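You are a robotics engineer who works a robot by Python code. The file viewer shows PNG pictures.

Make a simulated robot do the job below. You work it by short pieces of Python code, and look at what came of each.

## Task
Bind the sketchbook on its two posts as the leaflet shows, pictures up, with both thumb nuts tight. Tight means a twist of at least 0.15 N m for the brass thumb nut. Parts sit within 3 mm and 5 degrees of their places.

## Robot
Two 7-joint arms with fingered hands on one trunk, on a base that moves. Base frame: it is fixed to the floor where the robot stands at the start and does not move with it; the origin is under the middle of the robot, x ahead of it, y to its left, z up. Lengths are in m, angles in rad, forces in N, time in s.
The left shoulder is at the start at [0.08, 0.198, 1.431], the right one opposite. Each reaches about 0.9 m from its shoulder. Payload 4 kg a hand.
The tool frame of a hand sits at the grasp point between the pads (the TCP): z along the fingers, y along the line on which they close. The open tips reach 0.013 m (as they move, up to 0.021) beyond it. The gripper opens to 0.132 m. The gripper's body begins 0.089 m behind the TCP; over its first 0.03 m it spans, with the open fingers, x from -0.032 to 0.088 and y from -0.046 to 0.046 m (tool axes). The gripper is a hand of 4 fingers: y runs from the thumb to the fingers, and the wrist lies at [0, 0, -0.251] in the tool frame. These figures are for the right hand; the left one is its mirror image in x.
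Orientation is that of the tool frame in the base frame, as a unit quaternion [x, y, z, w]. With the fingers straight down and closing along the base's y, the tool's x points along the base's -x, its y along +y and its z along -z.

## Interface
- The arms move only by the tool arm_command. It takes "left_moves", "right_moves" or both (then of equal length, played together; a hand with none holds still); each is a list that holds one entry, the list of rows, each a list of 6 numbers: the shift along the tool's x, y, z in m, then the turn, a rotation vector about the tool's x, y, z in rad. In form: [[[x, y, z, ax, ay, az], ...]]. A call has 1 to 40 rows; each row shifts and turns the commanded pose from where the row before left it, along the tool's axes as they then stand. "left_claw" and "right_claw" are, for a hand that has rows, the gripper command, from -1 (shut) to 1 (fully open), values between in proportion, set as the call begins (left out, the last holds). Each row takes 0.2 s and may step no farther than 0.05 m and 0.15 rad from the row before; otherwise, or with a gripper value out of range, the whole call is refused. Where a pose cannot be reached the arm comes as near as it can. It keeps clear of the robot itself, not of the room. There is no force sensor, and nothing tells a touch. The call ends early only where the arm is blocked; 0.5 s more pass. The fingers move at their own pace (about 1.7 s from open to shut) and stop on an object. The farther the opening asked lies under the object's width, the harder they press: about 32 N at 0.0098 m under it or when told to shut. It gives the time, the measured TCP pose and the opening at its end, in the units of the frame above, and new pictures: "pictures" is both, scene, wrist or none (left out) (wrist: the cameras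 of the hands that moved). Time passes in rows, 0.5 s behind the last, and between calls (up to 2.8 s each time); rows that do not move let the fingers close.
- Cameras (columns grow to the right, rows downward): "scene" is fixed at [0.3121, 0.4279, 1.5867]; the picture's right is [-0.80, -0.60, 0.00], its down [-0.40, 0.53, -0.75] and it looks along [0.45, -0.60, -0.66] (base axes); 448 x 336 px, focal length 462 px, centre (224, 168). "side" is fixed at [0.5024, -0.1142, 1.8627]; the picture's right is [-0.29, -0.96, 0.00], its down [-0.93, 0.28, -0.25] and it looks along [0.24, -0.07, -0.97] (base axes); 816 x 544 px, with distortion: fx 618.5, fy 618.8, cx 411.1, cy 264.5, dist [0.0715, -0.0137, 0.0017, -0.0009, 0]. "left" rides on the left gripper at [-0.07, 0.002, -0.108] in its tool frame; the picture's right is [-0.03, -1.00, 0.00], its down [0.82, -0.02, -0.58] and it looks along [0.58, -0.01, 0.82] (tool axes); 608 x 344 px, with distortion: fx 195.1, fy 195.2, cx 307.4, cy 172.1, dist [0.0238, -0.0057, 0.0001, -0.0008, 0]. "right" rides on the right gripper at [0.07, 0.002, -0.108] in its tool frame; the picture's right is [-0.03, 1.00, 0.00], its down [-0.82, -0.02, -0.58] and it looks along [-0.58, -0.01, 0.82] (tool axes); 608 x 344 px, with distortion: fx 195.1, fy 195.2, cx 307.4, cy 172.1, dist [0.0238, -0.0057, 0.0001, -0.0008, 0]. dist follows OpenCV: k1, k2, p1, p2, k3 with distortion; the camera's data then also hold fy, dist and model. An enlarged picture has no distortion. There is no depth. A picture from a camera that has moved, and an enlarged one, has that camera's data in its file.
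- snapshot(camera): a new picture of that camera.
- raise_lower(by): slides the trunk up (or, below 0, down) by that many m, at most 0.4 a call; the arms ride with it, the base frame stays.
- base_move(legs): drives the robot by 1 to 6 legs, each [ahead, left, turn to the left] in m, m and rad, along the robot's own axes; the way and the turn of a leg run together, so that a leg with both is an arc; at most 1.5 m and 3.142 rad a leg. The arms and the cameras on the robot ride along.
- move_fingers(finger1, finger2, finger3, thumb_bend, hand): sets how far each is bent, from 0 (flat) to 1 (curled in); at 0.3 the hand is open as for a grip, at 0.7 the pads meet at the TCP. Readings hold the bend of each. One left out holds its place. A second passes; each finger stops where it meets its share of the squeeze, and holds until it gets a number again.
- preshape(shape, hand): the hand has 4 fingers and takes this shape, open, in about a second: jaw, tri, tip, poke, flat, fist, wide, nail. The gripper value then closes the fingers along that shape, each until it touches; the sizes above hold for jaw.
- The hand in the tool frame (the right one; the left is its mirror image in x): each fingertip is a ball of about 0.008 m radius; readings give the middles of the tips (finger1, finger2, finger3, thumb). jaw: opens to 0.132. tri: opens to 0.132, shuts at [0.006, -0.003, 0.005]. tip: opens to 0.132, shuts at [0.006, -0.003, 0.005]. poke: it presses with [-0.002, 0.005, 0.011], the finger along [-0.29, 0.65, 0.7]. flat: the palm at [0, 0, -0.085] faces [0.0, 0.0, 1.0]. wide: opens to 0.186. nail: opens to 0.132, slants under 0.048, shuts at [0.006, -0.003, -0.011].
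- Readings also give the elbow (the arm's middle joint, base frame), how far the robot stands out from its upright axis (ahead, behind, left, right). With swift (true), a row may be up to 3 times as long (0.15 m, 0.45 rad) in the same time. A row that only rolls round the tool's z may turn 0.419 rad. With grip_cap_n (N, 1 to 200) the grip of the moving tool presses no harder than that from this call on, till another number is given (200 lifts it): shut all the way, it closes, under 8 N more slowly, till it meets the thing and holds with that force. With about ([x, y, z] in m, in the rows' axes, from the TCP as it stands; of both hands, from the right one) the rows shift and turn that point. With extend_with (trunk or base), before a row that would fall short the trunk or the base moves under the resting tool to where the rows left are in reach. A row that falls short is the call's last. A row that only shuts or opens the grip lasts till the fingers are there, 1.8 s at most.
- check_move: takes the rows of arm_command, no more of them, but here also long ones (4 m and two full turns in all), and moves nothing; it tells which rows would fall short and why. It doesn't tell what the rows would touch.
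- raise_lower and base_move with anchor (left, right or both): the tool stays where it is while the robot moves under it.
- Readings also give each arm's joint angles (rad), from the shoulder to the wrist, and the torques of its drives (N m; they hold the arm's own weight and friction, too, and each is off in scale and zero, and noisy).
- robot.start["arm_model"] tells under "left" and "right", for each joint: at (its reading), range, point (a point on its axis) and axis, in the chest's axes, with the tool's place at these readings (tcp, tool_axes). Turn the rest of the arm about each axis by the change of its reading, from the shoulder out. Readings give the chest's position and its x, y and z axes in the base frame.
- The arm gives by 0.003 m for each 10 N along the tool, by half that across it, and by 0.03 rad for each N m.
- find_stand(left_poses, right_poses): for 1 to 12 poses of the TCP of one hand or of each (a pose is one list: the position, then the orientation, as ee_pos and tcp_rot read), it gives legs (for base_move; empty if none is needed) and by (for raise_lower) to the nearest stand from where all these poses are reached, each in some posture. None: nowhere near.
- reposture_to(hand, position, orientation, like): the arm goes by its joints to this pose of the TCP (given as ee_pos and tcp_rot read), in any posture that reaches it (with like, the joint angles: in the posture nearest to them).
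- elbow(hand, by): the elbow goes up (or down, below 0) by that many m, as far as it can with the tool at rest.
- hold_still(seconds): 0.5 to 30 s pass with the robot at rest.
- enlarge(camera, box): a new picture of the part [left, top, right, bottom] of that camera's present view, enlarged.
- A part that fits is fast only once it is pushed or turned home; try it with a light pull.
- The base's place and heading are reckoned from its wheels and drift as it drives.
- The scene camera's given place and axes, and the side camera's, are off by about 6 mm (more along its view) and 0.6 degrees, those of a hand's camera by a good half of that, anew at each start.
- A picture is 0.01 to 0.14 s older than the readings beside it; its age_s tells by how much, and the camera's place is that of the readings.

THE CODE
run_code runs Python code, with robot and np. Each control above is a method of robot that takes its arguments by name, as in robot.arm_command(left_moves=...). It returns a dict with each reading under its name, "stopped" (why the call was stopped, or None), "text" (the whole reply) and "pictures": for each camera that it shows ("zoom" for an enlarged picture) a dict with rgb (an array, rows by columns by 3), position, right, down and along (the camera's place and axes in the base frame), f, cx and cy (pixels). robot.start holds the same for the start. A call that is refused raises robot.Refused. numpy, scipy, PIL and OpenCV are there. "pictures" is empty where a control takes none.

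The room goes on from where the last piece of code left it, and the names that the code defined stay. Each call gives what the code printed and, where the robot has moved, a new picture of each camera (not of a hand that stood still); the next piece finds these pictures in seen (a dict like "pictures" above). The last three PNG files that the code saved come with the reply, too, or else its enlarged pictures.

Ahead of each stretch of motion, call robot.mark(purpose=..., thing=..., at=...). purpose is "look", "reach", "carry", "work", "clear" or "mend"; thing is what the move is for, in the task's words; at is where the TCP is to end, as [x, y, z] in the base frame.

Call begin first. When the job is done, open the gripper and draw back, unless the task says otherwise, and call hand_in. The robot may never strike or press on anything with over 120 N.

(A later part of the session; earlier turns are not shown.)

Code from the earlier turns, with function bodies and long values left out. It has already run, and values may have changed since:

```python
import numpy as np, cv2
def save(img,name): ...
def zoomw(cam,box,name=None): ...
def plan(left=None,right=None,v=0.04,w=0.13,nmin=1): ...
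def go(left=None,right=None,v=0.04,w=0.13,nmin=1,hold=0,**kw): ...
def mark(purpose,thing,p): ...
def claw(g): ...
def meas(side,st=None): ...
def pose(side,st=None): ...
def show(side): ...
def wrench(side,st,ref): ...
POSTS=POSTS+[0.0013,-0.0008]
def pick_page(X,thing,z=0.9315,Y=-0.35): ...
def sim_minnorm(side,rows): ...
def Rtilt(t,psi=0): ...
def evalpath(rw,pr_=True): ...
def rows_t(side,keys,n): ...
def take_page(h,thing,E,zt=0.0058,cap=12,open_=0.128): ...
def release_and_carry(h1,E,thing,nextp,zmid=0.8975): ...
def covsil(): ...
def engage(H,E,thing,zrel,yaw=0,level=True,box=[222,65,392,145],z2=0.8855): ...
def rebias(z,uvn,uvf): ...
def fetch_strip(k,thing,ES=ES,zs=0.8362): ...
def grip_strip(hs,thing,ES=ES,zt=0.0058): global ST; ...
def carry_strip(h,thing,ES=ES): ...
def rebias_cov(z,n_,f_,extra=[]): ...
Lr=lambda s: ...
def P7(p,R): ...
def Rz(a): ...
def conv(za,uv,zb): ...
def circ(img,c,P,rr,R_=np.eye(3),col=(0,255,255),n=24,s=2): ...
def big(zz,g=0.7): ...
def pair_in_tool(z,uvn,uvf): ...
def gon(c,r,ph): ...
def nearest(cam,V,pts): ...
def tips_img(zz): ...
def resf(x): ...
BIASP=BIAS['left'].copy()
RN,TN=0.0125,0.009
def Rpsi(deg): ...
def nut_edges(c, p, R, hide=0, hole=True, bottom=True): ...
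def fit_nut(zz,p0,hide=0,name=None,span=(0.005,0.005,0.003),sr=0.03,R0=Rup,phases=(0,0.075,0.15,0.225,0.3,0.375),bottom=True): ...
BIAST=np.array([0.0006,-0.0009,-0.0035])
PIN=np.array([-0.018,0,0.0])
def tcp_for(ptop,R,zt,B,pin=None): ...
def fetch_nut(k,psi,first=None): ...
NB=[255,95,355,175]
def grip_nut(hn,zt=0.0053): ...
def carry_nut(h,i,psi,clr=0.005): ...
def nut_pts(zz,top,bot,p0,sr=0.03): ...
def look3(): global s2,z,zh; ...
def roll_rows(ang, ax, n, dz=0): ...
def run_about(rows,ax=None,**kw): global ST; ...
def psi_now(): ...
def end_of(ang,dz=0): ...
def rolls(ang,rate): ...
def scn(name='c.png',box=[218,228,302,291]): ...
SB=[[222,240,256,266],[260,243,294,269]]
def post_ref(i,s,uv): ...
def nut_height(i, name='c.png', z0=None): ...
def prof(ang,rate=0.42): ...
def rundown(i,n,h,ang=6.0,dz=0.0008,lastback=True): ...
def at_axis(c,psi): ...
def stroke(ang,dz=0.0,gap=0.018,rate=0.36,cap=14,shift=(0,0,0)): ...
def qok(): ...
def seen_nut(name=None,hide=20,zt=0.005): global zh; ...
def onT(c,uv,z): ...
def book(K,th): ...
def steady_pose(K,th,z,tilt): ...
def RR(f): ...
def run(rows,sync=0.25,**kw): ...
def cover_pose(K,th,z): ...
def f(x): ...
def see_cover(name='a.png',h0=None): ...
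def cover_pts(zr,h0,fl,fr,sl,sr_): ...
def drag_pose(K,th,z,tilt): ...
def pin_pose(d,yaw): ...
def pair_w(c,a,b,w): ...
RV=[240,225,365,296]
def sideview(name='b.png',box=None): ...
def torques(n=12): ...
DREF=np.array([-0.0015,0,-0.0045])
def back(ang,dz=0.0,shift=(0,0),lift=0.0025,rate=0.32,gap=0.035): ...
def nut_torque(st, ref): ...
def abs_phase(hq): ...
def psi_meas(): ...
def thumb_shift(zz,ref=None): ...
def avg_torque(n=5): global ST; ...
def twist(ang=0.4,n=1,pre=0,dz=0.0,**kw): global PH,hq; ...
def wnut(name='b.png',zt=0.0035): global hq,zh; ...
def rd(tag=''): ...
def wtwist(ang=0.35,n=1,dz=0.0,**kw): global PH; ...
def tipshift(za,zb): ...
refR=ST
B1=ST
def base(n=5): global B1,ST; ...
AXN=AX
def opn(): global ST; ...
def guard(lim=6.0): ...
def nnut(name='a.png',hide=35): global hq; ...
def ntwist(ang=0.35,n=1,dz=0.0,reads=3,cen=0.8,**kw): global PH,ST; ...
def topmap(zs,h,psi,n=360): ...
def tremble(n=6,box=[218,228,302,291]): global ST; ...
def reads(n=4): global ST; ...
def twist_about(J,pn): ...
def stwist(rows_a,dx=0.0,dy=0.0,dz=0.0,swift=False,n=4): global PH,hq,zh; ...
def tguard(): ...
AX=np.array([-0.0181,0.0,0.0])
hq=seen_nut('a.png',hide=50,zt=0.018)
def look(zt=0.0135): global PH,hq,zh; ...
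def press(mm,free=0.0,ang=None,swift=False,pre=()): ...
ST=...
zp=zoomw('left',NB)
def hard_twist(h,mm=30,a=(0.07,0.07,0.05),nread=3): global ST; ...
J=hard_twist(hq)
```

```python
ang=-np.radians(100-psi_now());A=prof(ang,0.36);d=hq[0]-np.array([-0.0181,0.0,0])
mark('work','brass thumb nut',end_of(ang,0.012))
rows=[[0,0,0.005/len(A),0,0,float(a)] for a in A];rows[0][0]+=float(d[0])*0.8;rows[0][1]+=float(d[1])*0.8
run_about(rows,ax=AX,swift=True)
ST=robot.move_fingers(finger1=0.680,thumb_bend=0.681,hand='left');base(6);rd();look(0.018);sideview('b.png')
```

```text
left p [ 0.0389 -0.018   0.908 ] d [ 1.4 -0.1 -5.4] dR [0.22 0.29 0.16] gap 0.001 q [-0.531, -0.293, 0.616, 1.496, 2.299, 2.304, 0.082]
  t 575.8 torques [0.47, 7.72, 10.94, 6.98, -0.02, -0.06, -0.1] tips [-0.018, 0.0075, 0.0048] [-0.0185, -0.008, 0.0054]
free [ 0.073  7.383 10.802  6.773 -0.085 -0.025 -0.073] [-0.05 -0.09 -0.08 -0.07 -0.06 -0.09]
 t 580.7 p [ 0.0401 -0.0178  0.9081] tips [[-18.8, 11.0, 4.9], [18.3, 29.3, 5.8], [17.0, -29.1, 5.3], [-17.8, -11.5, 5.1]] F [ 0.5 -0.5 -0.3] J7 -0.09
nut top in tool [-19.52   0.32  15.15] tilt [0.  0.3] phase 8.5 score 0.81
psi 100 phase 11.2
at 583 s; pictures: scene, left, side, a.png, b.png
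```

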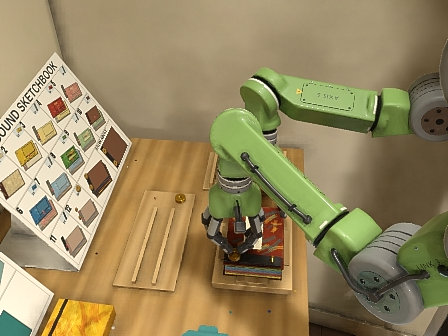

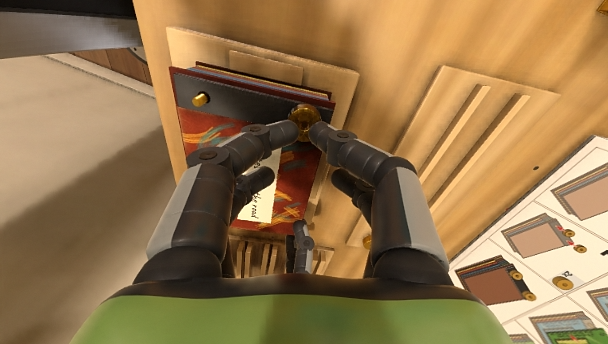

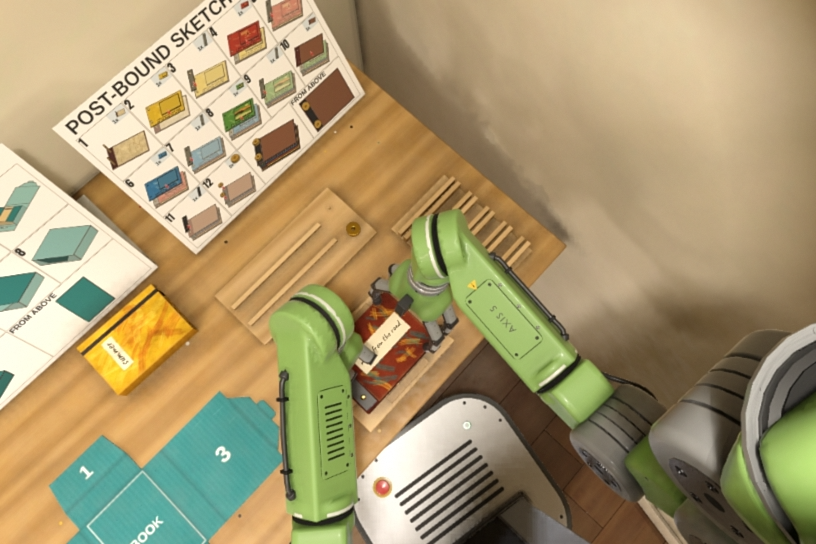

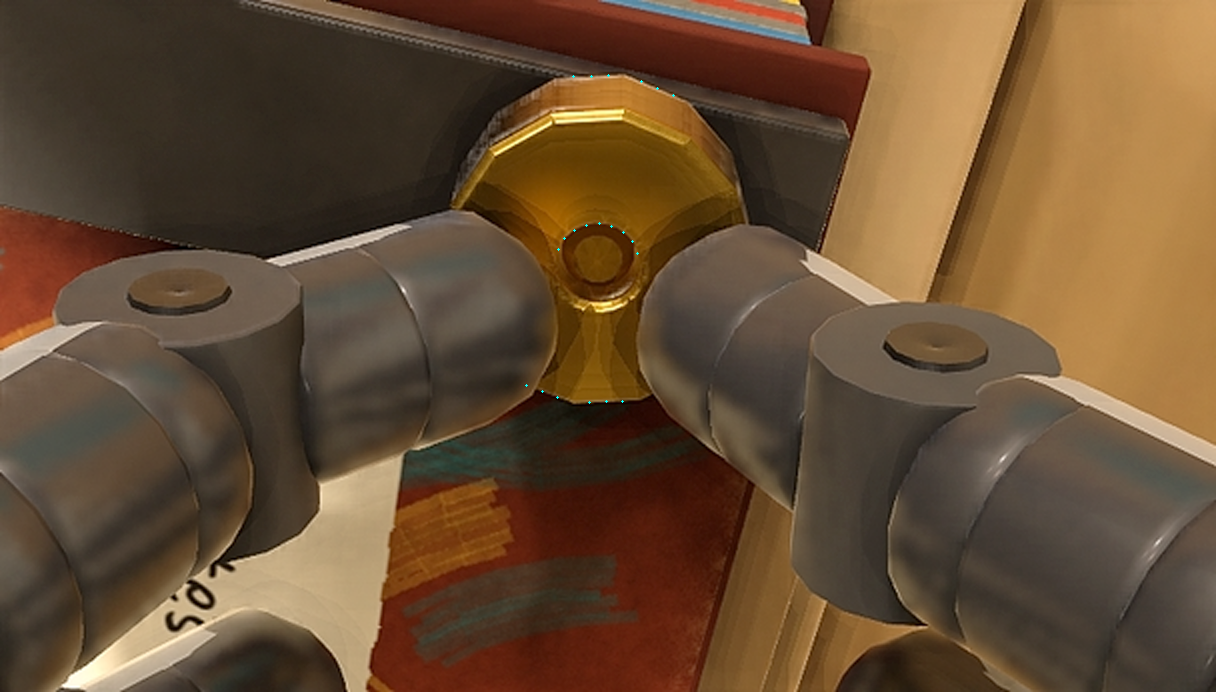

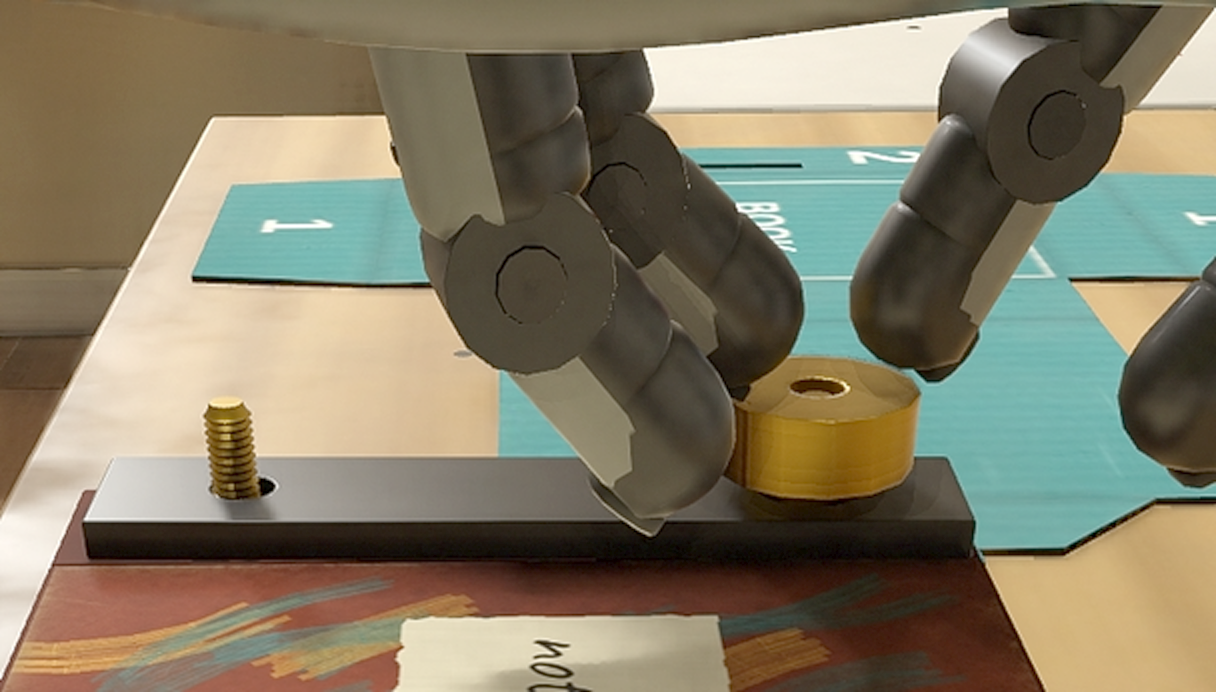

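```python
import inspect
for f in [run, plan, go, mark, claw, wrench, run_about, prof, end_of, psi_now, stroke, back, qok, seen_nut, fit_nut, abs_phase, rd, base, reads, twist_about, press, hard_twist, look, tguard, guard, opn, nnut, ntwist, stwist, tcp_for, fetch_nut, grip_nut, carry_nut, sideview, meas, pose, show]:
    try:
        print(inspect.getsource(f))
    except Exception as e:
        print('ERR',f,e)
```

```text
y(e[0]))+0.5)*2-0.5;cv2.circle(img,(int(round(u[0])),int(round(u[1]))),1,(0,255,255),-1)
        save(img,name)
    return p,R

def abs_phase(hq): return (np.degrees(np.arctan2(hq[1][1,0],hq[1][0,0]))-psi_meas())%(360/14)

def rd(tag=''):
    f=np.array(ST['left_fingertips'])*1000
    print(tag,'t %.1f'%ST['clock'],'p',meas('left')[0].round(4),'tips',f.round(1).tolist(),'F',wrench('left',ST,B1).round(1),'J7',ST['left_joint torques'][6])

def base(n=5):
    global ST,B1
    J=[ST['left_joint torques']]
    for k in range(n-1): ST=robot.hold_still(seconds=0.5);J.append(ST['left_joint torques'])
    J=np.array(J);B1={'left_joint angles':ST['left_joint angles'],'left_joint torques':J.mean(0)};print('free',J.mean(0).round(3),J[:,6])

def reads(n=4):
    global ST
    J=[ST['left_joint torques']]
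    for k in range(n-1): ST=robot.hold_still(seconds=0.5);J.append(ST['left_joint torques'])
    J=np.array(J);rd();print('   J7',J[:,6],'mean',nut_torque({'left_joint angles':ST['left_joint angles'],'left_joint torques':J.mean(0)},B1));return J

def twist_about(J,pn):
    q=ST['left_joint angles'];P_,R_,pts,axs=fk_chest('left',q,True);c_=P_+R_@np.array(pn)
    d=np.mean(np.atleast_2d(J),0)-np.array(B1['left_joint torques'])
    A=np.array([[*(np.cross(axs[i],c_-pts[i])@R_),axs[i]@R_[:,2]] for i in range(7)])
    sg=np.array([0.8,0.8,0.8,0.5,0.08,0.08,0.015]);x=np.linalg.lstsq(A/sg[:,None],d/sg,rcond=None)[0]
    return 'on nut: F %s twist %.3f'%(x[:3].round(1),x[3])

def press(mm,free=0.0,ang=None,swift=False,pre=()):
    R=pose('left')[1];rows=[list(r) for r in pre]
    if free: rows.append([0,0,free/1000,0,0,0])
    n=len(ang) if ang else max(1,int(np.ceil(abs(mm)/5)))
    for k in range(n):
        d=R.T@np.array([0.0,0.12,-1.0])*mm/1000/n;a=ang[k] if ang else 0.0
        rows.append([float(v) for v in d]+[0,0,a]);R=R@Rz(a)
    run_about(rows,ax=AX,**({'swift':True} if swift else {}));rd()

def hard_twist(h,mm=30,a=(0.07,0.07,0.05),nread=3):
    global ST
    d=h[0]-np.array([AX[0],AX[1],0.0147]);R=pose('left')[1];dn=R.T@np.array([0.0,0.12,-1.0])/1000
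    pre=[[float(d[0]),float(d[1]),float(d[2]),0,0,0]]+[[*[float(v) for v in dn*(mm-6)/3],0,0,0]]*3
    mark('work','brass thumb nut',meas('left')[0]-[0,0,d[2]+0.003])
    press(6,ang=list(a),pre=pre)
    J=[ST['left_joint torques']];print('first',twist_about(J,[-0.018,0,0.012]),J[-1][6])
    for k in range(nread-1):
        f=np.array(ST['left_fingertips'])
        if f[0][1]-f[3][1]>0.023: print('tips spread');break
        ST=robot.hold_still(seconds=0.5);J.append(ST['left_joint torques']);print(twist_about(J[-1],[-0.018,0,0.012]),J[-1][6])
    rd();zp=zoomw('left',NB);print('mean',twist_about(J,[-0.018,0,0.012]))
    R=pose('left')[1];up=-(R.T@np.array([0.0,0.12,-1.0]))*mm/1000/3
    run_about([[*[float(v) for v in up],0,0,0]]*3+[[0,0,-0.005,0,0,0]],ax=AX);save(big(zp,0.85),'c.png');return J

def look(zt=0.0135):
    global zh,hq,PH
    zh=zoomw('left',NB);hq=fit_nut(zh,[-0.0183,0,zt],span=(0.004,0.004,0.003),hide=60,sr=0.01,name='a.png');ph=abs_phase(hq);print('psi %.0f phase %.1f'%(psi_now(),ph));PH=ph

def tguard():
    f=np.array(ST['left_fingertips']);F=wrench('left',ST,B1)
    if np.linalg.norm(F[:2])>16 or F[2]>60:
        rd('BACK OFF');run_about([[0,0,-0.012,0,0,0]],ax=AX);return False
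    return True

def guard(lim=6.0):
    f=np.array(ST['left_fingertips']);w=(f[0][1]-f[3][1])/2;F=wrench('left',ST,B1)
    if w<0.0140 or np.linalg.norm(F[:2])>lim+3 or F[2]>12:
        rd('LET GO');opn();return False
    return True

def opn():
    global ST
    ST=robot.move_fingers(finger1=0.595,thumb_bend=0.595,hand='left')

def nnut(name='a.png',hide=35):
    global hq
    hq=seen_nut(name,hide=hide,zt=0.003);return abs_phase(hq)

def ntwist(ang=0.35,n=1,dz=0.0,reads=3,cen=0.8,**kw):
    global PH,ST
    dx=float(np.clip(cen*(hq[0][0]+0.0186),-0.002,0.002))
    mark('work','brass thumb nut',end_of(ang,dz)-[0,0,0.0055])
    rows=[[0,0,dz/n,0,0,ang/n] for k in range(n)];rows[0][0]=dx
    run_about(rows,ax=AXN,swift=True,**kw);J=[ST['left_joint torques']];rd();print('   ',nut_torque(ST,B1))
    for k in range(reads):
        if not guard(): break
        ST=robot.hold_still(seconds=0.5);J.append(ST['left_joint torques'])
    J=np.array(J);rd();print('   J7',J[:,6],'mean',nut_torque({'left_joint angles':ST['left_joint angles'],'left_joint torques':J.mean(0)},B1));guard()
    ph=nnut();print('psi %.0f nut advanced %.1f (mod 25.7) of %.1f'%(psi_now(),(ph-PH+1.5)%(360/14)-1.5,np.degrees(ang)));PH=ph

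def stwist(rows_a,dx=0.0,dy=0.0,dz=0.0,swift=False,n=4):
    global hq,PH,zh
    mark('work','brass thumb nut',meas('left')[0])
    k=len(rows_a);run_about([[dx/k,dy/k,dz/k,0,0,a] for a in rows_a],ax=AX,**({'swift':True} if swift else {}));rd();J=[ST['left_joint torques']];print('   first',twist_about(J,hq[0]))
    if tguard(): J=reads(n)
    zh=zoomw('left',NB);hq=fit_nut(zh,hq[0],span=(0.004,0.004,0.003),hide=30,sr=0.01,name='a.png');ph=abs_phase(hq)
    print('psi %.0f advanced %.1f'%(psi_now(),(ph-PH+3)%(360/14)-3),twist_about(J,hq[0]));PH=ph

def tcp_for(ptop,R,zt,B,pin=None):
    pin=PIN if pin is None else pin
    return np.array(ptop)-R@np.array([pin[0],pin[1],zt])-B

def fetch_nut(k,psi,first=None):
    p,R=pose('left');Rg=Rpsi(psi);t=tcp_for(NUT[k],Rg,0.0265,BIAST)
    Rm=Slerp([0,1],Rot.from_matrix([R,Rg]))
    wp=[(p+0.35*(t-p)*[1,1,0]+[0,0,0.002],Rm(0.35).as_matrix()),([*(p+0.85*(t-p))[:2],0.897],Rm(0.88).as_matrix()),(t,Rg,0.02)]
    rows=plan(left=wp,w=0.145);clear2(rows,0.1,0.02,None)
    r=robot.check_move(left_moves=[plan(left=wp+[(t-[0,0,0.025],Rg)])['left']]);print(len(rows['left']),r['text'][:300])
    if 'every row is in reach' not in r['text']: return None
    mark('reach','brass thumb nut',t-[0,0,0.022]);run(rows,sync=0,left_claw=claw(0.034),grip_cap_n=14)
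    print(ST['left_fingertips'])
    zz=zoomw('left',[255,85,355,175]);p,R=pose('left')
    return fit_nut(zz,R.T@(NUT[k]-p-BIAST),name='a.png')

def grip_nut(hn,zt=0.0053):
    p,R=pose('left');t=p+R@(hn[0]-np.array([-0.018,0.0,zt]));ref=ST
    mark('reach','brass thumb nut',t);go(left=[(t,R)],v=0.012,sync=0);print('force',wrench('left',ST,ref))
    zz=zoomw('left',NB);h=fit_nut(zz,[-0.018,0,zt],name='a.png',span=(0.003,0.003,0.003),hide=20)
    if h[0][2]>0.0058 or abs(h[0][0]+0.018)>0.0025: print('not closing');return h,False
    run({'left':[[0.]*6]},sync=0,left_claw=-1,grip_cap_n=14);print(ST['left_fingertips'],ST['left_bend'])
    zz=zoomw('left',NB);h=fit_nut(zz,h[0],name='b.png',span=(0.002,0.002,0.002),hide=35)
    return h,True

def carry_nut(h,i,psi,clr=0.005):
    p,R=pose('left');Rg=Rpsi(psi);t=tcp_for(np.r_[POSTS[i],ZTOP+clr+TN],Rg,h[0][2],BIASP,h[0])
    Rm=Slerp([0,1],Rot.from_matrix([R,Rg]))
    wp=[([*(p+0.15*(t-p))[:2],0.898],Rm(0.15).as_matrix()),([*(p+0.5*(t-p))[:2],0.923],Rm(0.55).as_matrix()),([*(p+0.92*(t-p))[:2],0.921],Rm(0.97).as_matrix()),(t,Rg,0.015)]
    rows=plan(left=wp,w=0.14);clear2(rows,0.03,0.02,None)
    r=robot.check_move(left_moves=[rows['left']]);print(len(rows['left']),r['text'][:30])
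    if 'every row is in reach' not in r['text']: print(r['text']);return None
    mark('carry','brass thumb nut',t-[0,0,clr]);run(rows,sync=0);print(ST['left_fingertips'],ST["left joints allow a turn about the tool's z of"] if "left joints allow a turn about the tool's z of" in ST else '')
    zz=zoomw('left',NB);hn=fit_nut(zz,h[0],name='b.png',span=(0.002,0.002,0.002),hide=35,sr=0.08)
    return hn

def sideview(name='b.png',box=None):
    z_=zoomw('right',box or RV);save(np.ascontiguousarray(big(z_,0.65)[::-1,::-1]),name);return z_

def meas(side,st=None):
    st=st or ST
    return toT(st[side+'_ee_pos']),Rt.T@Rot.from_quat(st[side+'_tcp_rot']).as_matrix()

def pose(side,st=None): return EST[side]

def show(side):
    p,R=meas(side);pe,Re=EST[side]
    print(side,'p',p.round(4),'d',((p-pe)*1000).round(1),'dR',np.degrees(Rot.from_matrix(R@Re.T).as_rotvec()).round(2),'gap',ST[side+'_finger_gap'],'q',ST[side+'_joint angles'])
at 583 s; pictures: none, as the robot has not moved
```

```python
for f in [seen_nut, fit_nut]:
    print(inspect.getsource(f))
print(NB,SB,RV,AX,AXN,BIAST,BIASP,POSTS,TN,PIN,DREF)
show('left');show('right')
print({k:ST[k] for k in ST if k not in('text','pictures')})
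look(0.015);sideview('b.png');scn('c.png',SB)
```

```text
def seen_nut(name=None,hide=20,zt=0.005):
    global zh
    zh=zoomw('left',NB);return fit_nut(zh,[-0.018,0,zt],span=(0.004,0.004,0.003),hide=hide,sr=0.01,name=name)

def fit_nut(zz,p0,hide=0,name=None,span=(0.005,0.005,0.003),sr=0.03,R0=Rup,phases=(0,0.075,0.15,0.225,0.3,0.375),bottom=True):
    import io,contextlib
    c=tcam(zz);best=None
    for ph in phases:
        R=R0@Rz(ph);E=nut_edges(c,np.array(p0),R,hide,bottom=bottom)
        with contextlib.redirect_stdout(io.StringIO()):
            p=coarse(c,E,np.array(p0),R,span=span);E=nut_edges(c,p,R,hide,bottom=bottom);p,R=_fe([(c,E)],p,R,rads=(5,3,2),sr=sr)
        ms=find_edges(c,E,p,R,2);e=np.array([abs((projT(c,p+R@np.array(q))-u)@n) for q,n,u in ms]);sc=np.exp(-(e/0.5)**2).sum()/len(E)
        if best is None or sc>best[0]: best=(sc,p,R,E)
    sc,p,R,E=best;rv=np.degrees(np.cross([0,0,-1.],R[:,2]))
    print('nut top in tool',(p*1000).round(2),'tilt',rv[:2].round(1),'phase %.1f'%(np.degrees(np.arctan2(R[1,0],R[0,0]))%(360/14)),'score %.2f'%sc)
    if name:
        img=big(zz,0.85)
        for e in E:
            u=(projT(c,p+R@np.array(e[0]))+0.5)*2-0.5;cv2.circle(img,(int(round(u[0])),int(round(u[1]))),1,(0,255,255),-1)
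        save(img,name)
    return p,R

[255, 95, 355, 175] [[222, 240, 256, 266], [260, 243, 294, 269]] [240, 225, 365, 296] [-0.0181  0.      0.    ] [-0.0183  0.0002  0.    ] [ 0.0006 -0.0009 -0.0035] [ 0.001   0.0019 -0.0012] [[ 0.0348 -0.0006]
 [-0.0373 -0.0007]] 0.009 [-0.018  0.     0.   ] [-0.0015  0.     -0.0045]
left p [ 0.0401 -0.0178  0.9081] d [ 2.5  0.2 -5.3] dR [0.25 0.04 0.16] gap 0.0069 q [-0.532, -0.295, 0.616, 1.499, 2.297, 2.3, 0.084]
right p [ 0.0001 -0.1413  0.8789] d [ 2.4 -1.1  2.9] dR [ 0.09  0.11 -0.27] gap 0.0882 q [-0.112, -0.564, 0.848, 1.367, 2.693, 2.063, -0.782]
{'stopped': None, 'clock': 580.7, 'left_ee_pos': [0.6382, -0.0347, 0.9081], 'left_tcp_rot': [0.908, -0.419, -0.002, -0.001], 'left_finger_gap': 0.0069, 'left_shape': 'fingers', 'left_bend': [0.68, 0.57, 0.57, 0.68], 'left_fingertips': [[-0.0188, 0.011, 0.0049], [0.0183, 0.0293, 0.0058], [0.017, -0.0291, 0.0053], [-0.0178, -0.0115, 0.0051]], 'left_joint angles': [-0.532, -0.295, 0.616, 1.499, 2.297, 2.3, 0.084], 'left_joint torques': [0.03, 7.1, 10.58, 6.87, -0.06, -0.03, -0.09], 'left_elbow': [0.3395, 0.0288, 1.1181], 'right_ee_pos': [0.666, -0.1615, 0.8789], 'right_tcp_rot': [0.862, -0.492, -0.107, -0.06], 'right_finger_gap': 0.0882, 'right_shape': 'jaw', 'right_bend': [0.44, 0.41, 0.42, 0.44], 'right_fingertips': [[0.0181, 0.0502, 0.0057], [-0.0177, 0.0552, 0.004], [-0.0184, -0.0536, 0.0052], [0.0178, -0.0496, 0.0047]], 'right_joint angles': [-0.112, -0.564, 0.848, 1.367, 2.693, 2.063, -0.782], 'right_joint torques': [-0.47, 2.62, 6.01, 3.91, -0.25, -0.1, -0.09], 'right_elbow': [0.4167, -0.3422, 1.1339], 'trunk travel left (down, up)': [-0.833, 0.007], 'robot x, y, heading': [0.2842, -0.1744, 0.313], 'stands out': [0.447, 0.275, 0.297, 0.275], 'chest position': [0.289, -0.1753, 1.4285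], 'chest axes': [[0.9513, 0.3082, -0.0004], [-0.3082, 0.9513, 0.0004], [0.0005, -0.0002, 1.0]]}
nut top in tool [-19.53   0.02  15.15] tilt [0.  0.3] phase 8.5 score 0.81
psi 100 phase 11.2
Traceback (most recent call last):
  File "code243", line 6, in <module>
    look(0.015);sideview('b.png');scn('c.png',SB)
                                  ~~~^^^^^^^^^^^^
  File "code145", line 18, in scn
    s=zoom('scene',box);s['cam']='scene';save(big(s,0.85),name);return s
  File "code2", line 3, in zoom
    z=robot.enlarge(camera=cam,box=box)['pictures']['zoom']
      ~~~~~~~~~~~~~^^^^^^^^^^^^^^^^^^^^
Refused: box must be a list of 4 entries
at 588 s; pictures: a.png, b.png
```

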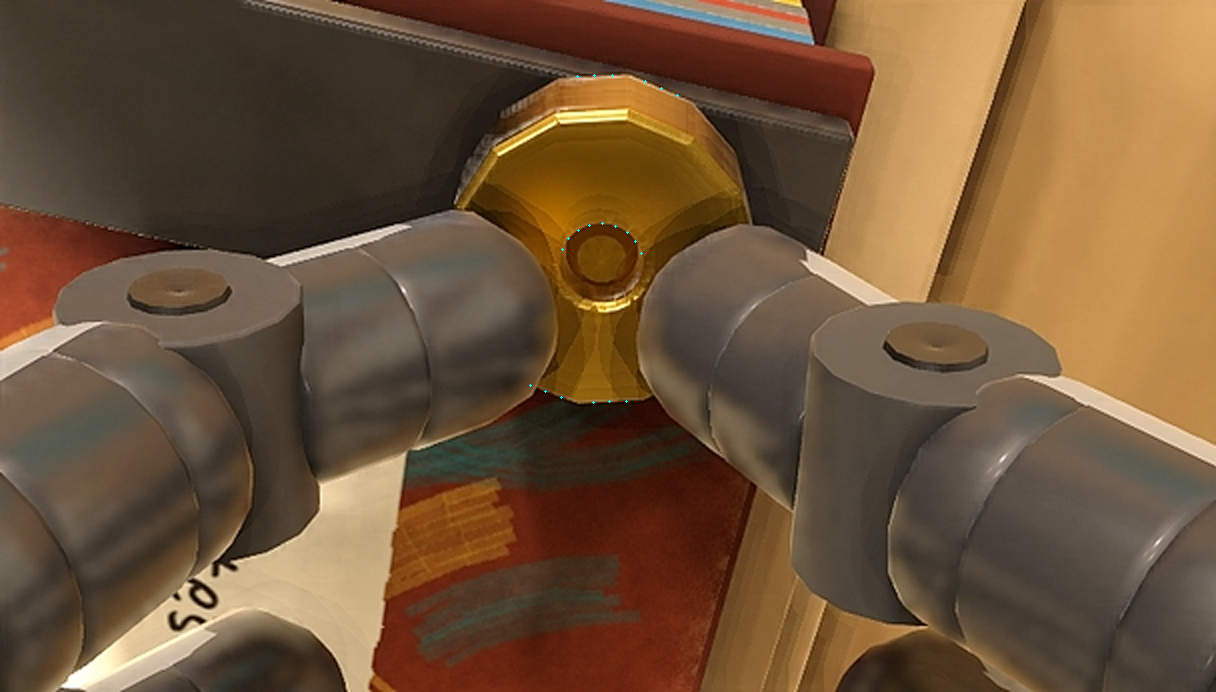

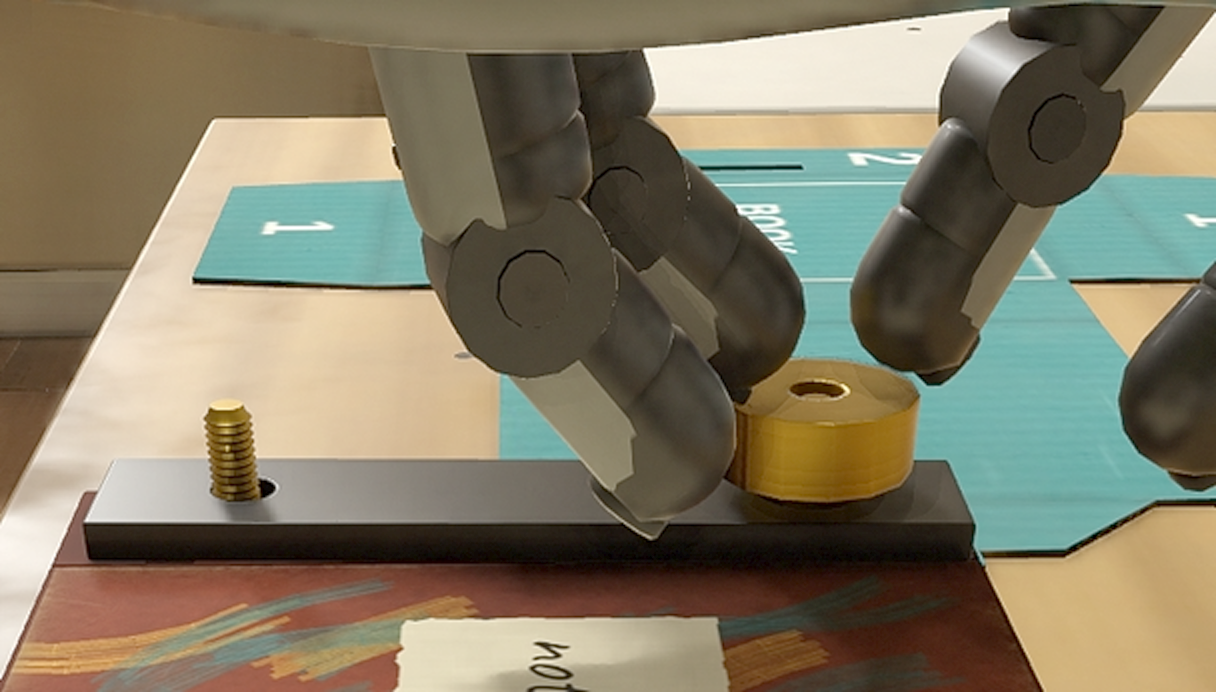

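```python
mark('reach','brass thumb nut',meas('left')[0]-[0,0,0.004])
ST=robot.move_fingers(finger1=0.672,thumb_bend=0.672,hand='left');rd()
f=np.array(ST['left_fingertips']);w=(f[0][1]-f[3][1])/2;print(w)
if 0.0122<w<0.0145:
    press(5,pre=[[-0.0010,0.0006,0.0022,0,0,0]])
    look(0.012);sideview('b.png')
```

```text
t 590.4 p [ 0.0401 -0.0178  0.9081] tips [[-18.3, 13.0, 4.7], [18.3, 29.3, 5.8], [17.0, -29.1, 5.3], [-18.3, -13.2, 4.9]] F [-0.1  0.6  0.9] J7 -0.09
0.0131
left p [ 0.0357 -0.0167  0.9043] d [-1.2 -0.2 -1.9] dR [ 0.45 -0.25  0.16] gap 0.0117 q [-0.536, -0.297, 0.604, 1.503, 2.307, 2.281, 0.099]
  t 591.5 torques [0.29, 5.36, 7.72, 4.83, 0.35, 0.1, -0.1] tips [-0.0177, 0.014, 0.0053] [-0.0183, -0.0132, 0.0049]
 t 591.5 p [ 0.0357 -0.0167  0.9043] tips [[-17.7, 14.0, 5.3], [18.3, 29.3, 5.8], [17.0, -29.1, 5.3], [-18.3, -13.2, 4.9]] F [-0.3  0.7  7.7] J7 -0.1
nut top in tool [-17.24  -1.7   11.24] tilt [-0.   0.6] phase 8.4 score 0.87
psi 100 phase 11.1
at 594 s; pictures: scene, left, side, a.png, b.png
```

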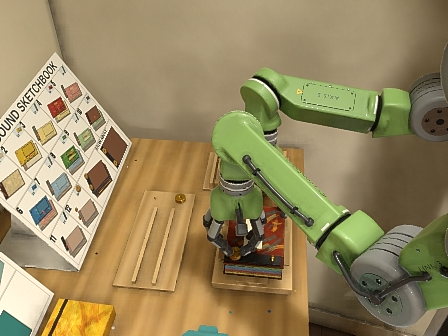

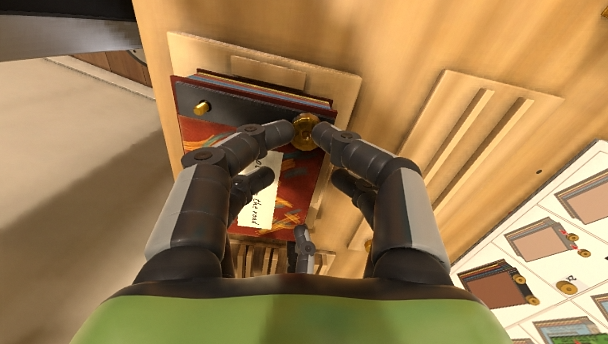

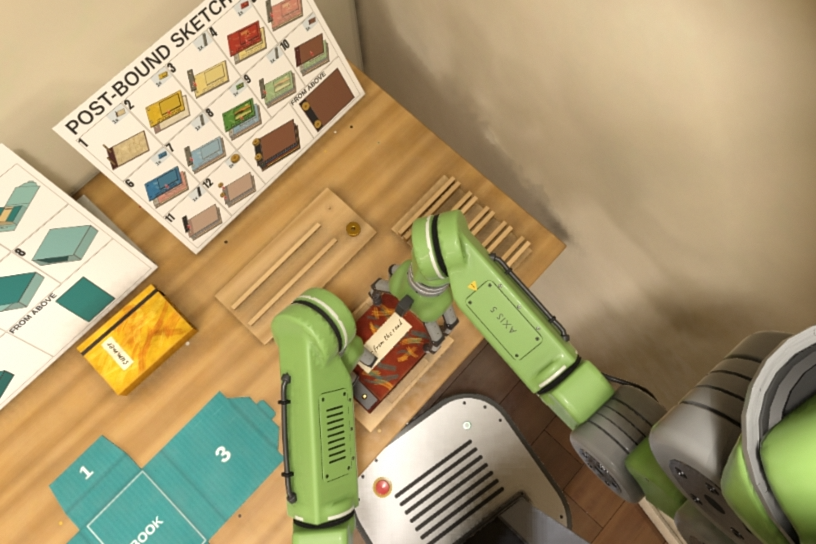

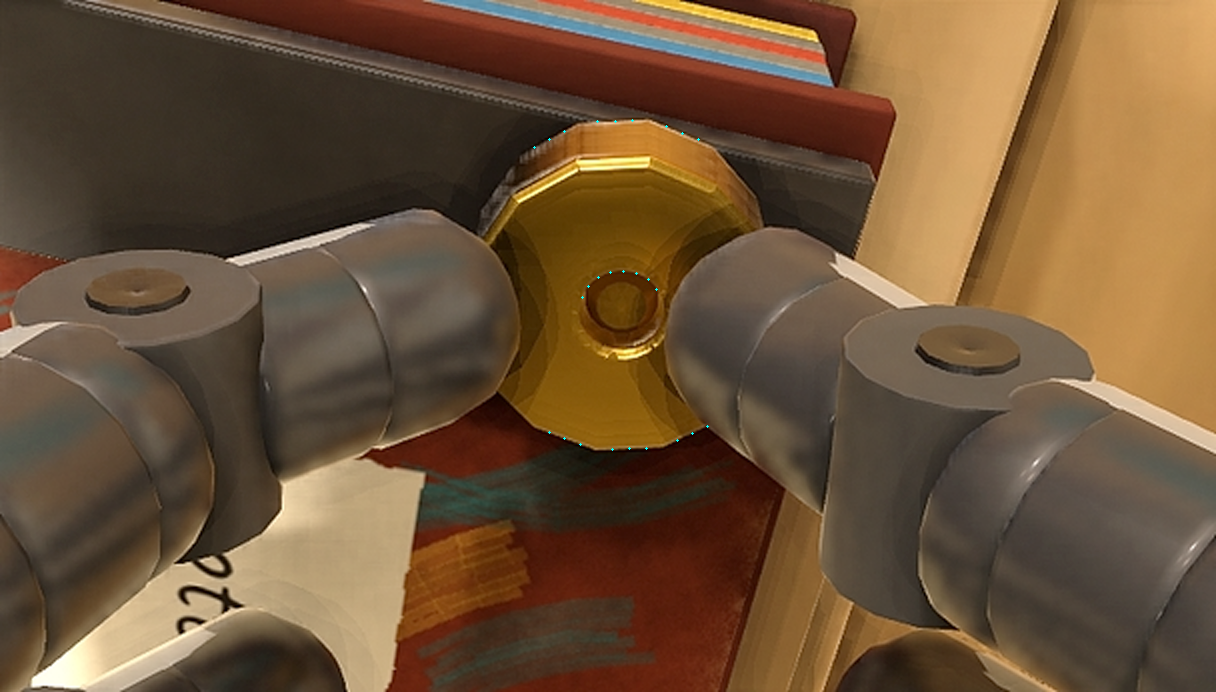

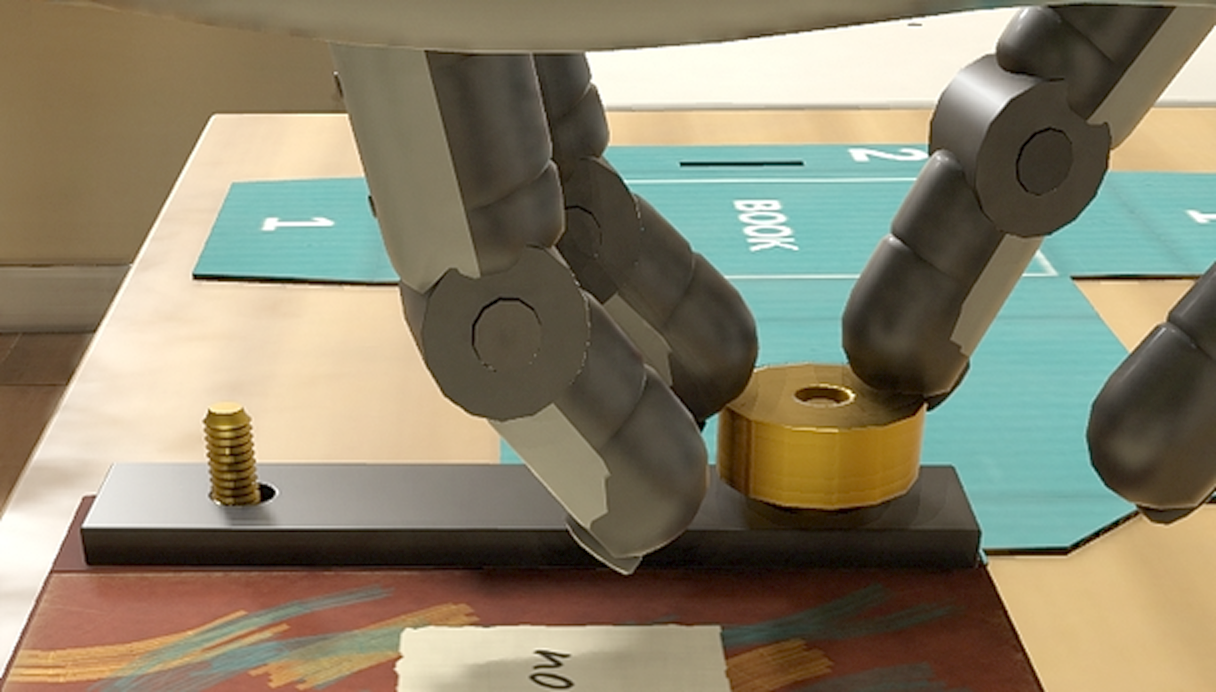

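```python
mark('work','brass thumb nut',meas('left')[0])
ST=robot.move_fingers(finger1=0.705,thumb_bend=0.695,hand='left');rd();print(ST['left_bend'])
look(0.012);sideview('b.png')
```

```text
t 595.4 p [ 0.0373 -0.0149  0.9048] tips [[-18.7, 10.3, 6.5], [18.3, 29.3, 5.8], [17.0, -29.1, 5.3], [-17.3, -12.0, 6.1]] F [-0.6  6.1 13.8] J7 0.03
[0.68, 0.57, 0.57, 0.69]
nut top in tool [-14.    -2.18  12.45] tilt [0.1 0.8] phase 3.0 score 0.83
psi 100 phase 5.6
at 598 s; pictures: scene, left, side, a.png, b.png
```

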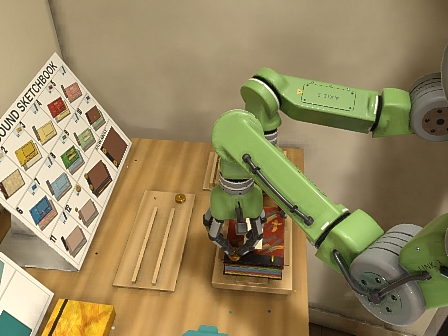

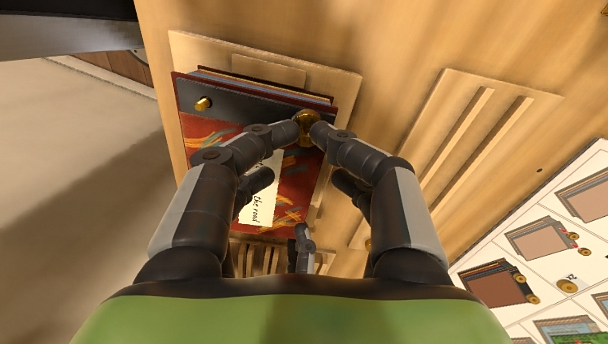

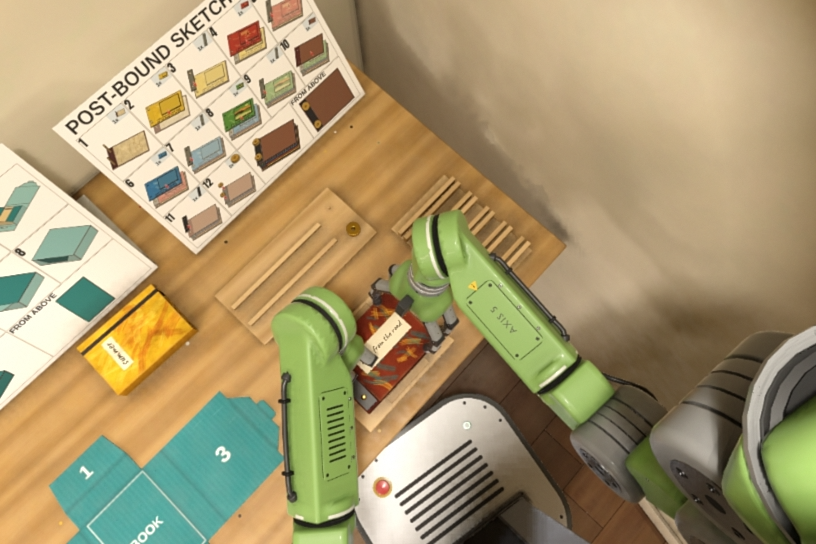

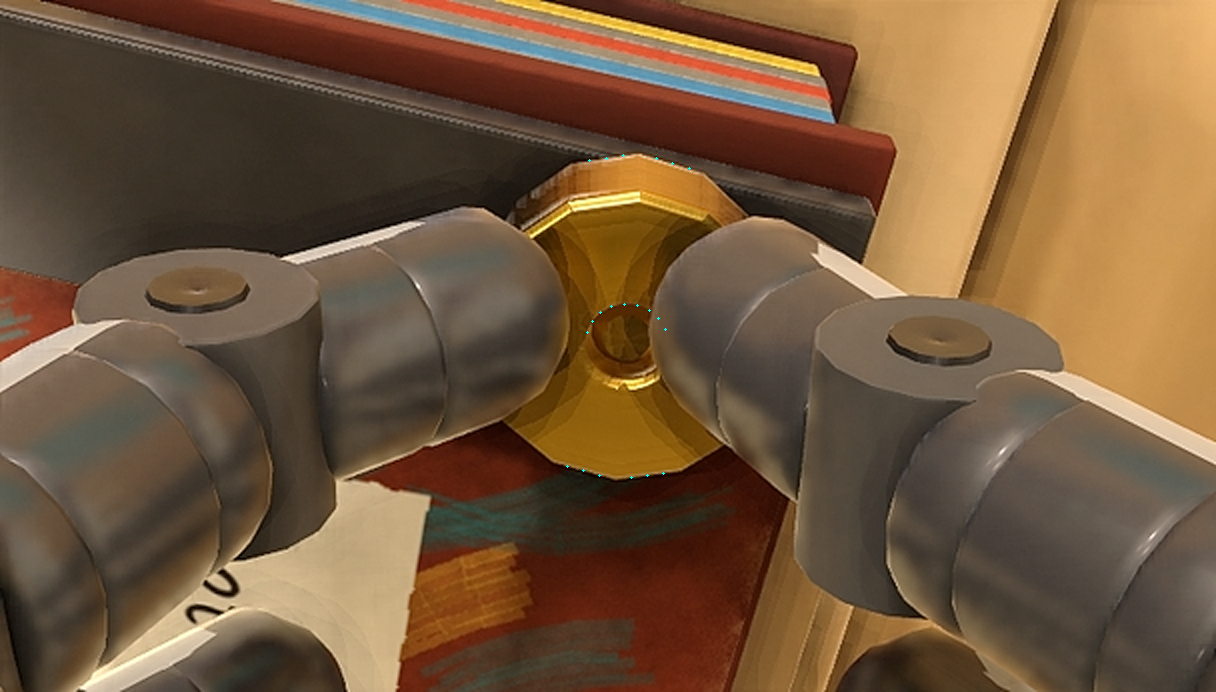

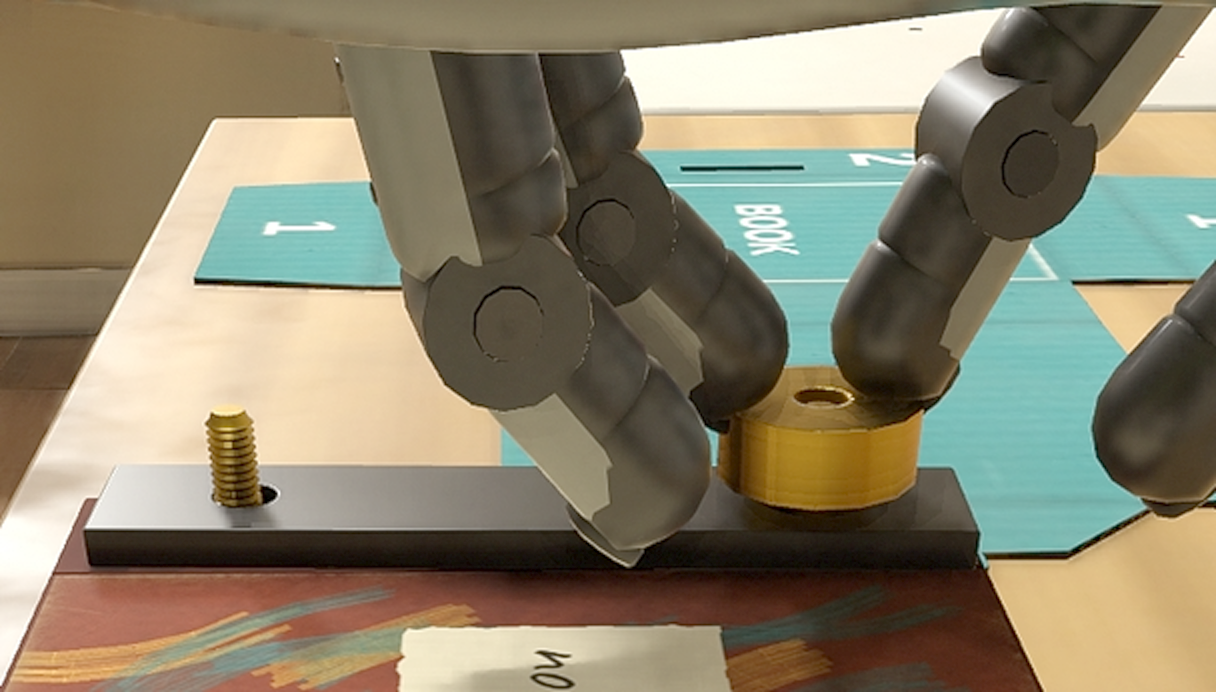

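```python
print(twist_about([ST['left_joint torques']],hq[0]))
mark('work','brass thumb nut',meas('left')[0])
ST=robot.move_fingers(finger1=0.674,thumb_bend=0.674,hand='left');rd();print(ST['left_bend'])
look(0.012);sideview('b.png');print(twist_about([ST['left_joint torques']],hq[0]));show('left')
```

```text
on nut: F [ 4.9  0.6 13.1] twist -0.106
 t 599.4 p [ 0.036  -0.0188  0.9044] tips [[-18.2, 14.4, 6.2], [18.3, 29.3, 5.8], [17.0, -29.1, 5.3], [-17.9, -13.9, 5.9]] F [1.7 1.2 8.6] J7 -0.01
[0.66, 0.57, 0.57, 0.66]
nut top in tool [-16.54  -1.6   11.37] tilt [-0.1  0.7] phase 20.9 score 0.93
psi 100 phase 23.6
on nut: F [1.6 1.3 9.8] twist -0.045
left p [ 0.036  -0.0188  0.9044] d [-0.8 -2.4 -1.8] dR [ 0.48 -0.09  0.16] gap 0.0128 q [-0.538, -0.297, 0.606, 1.501, 2.302, 2.286, 0.096]
at 602 s; pictures: scene, left, side, a.png, b.png
```

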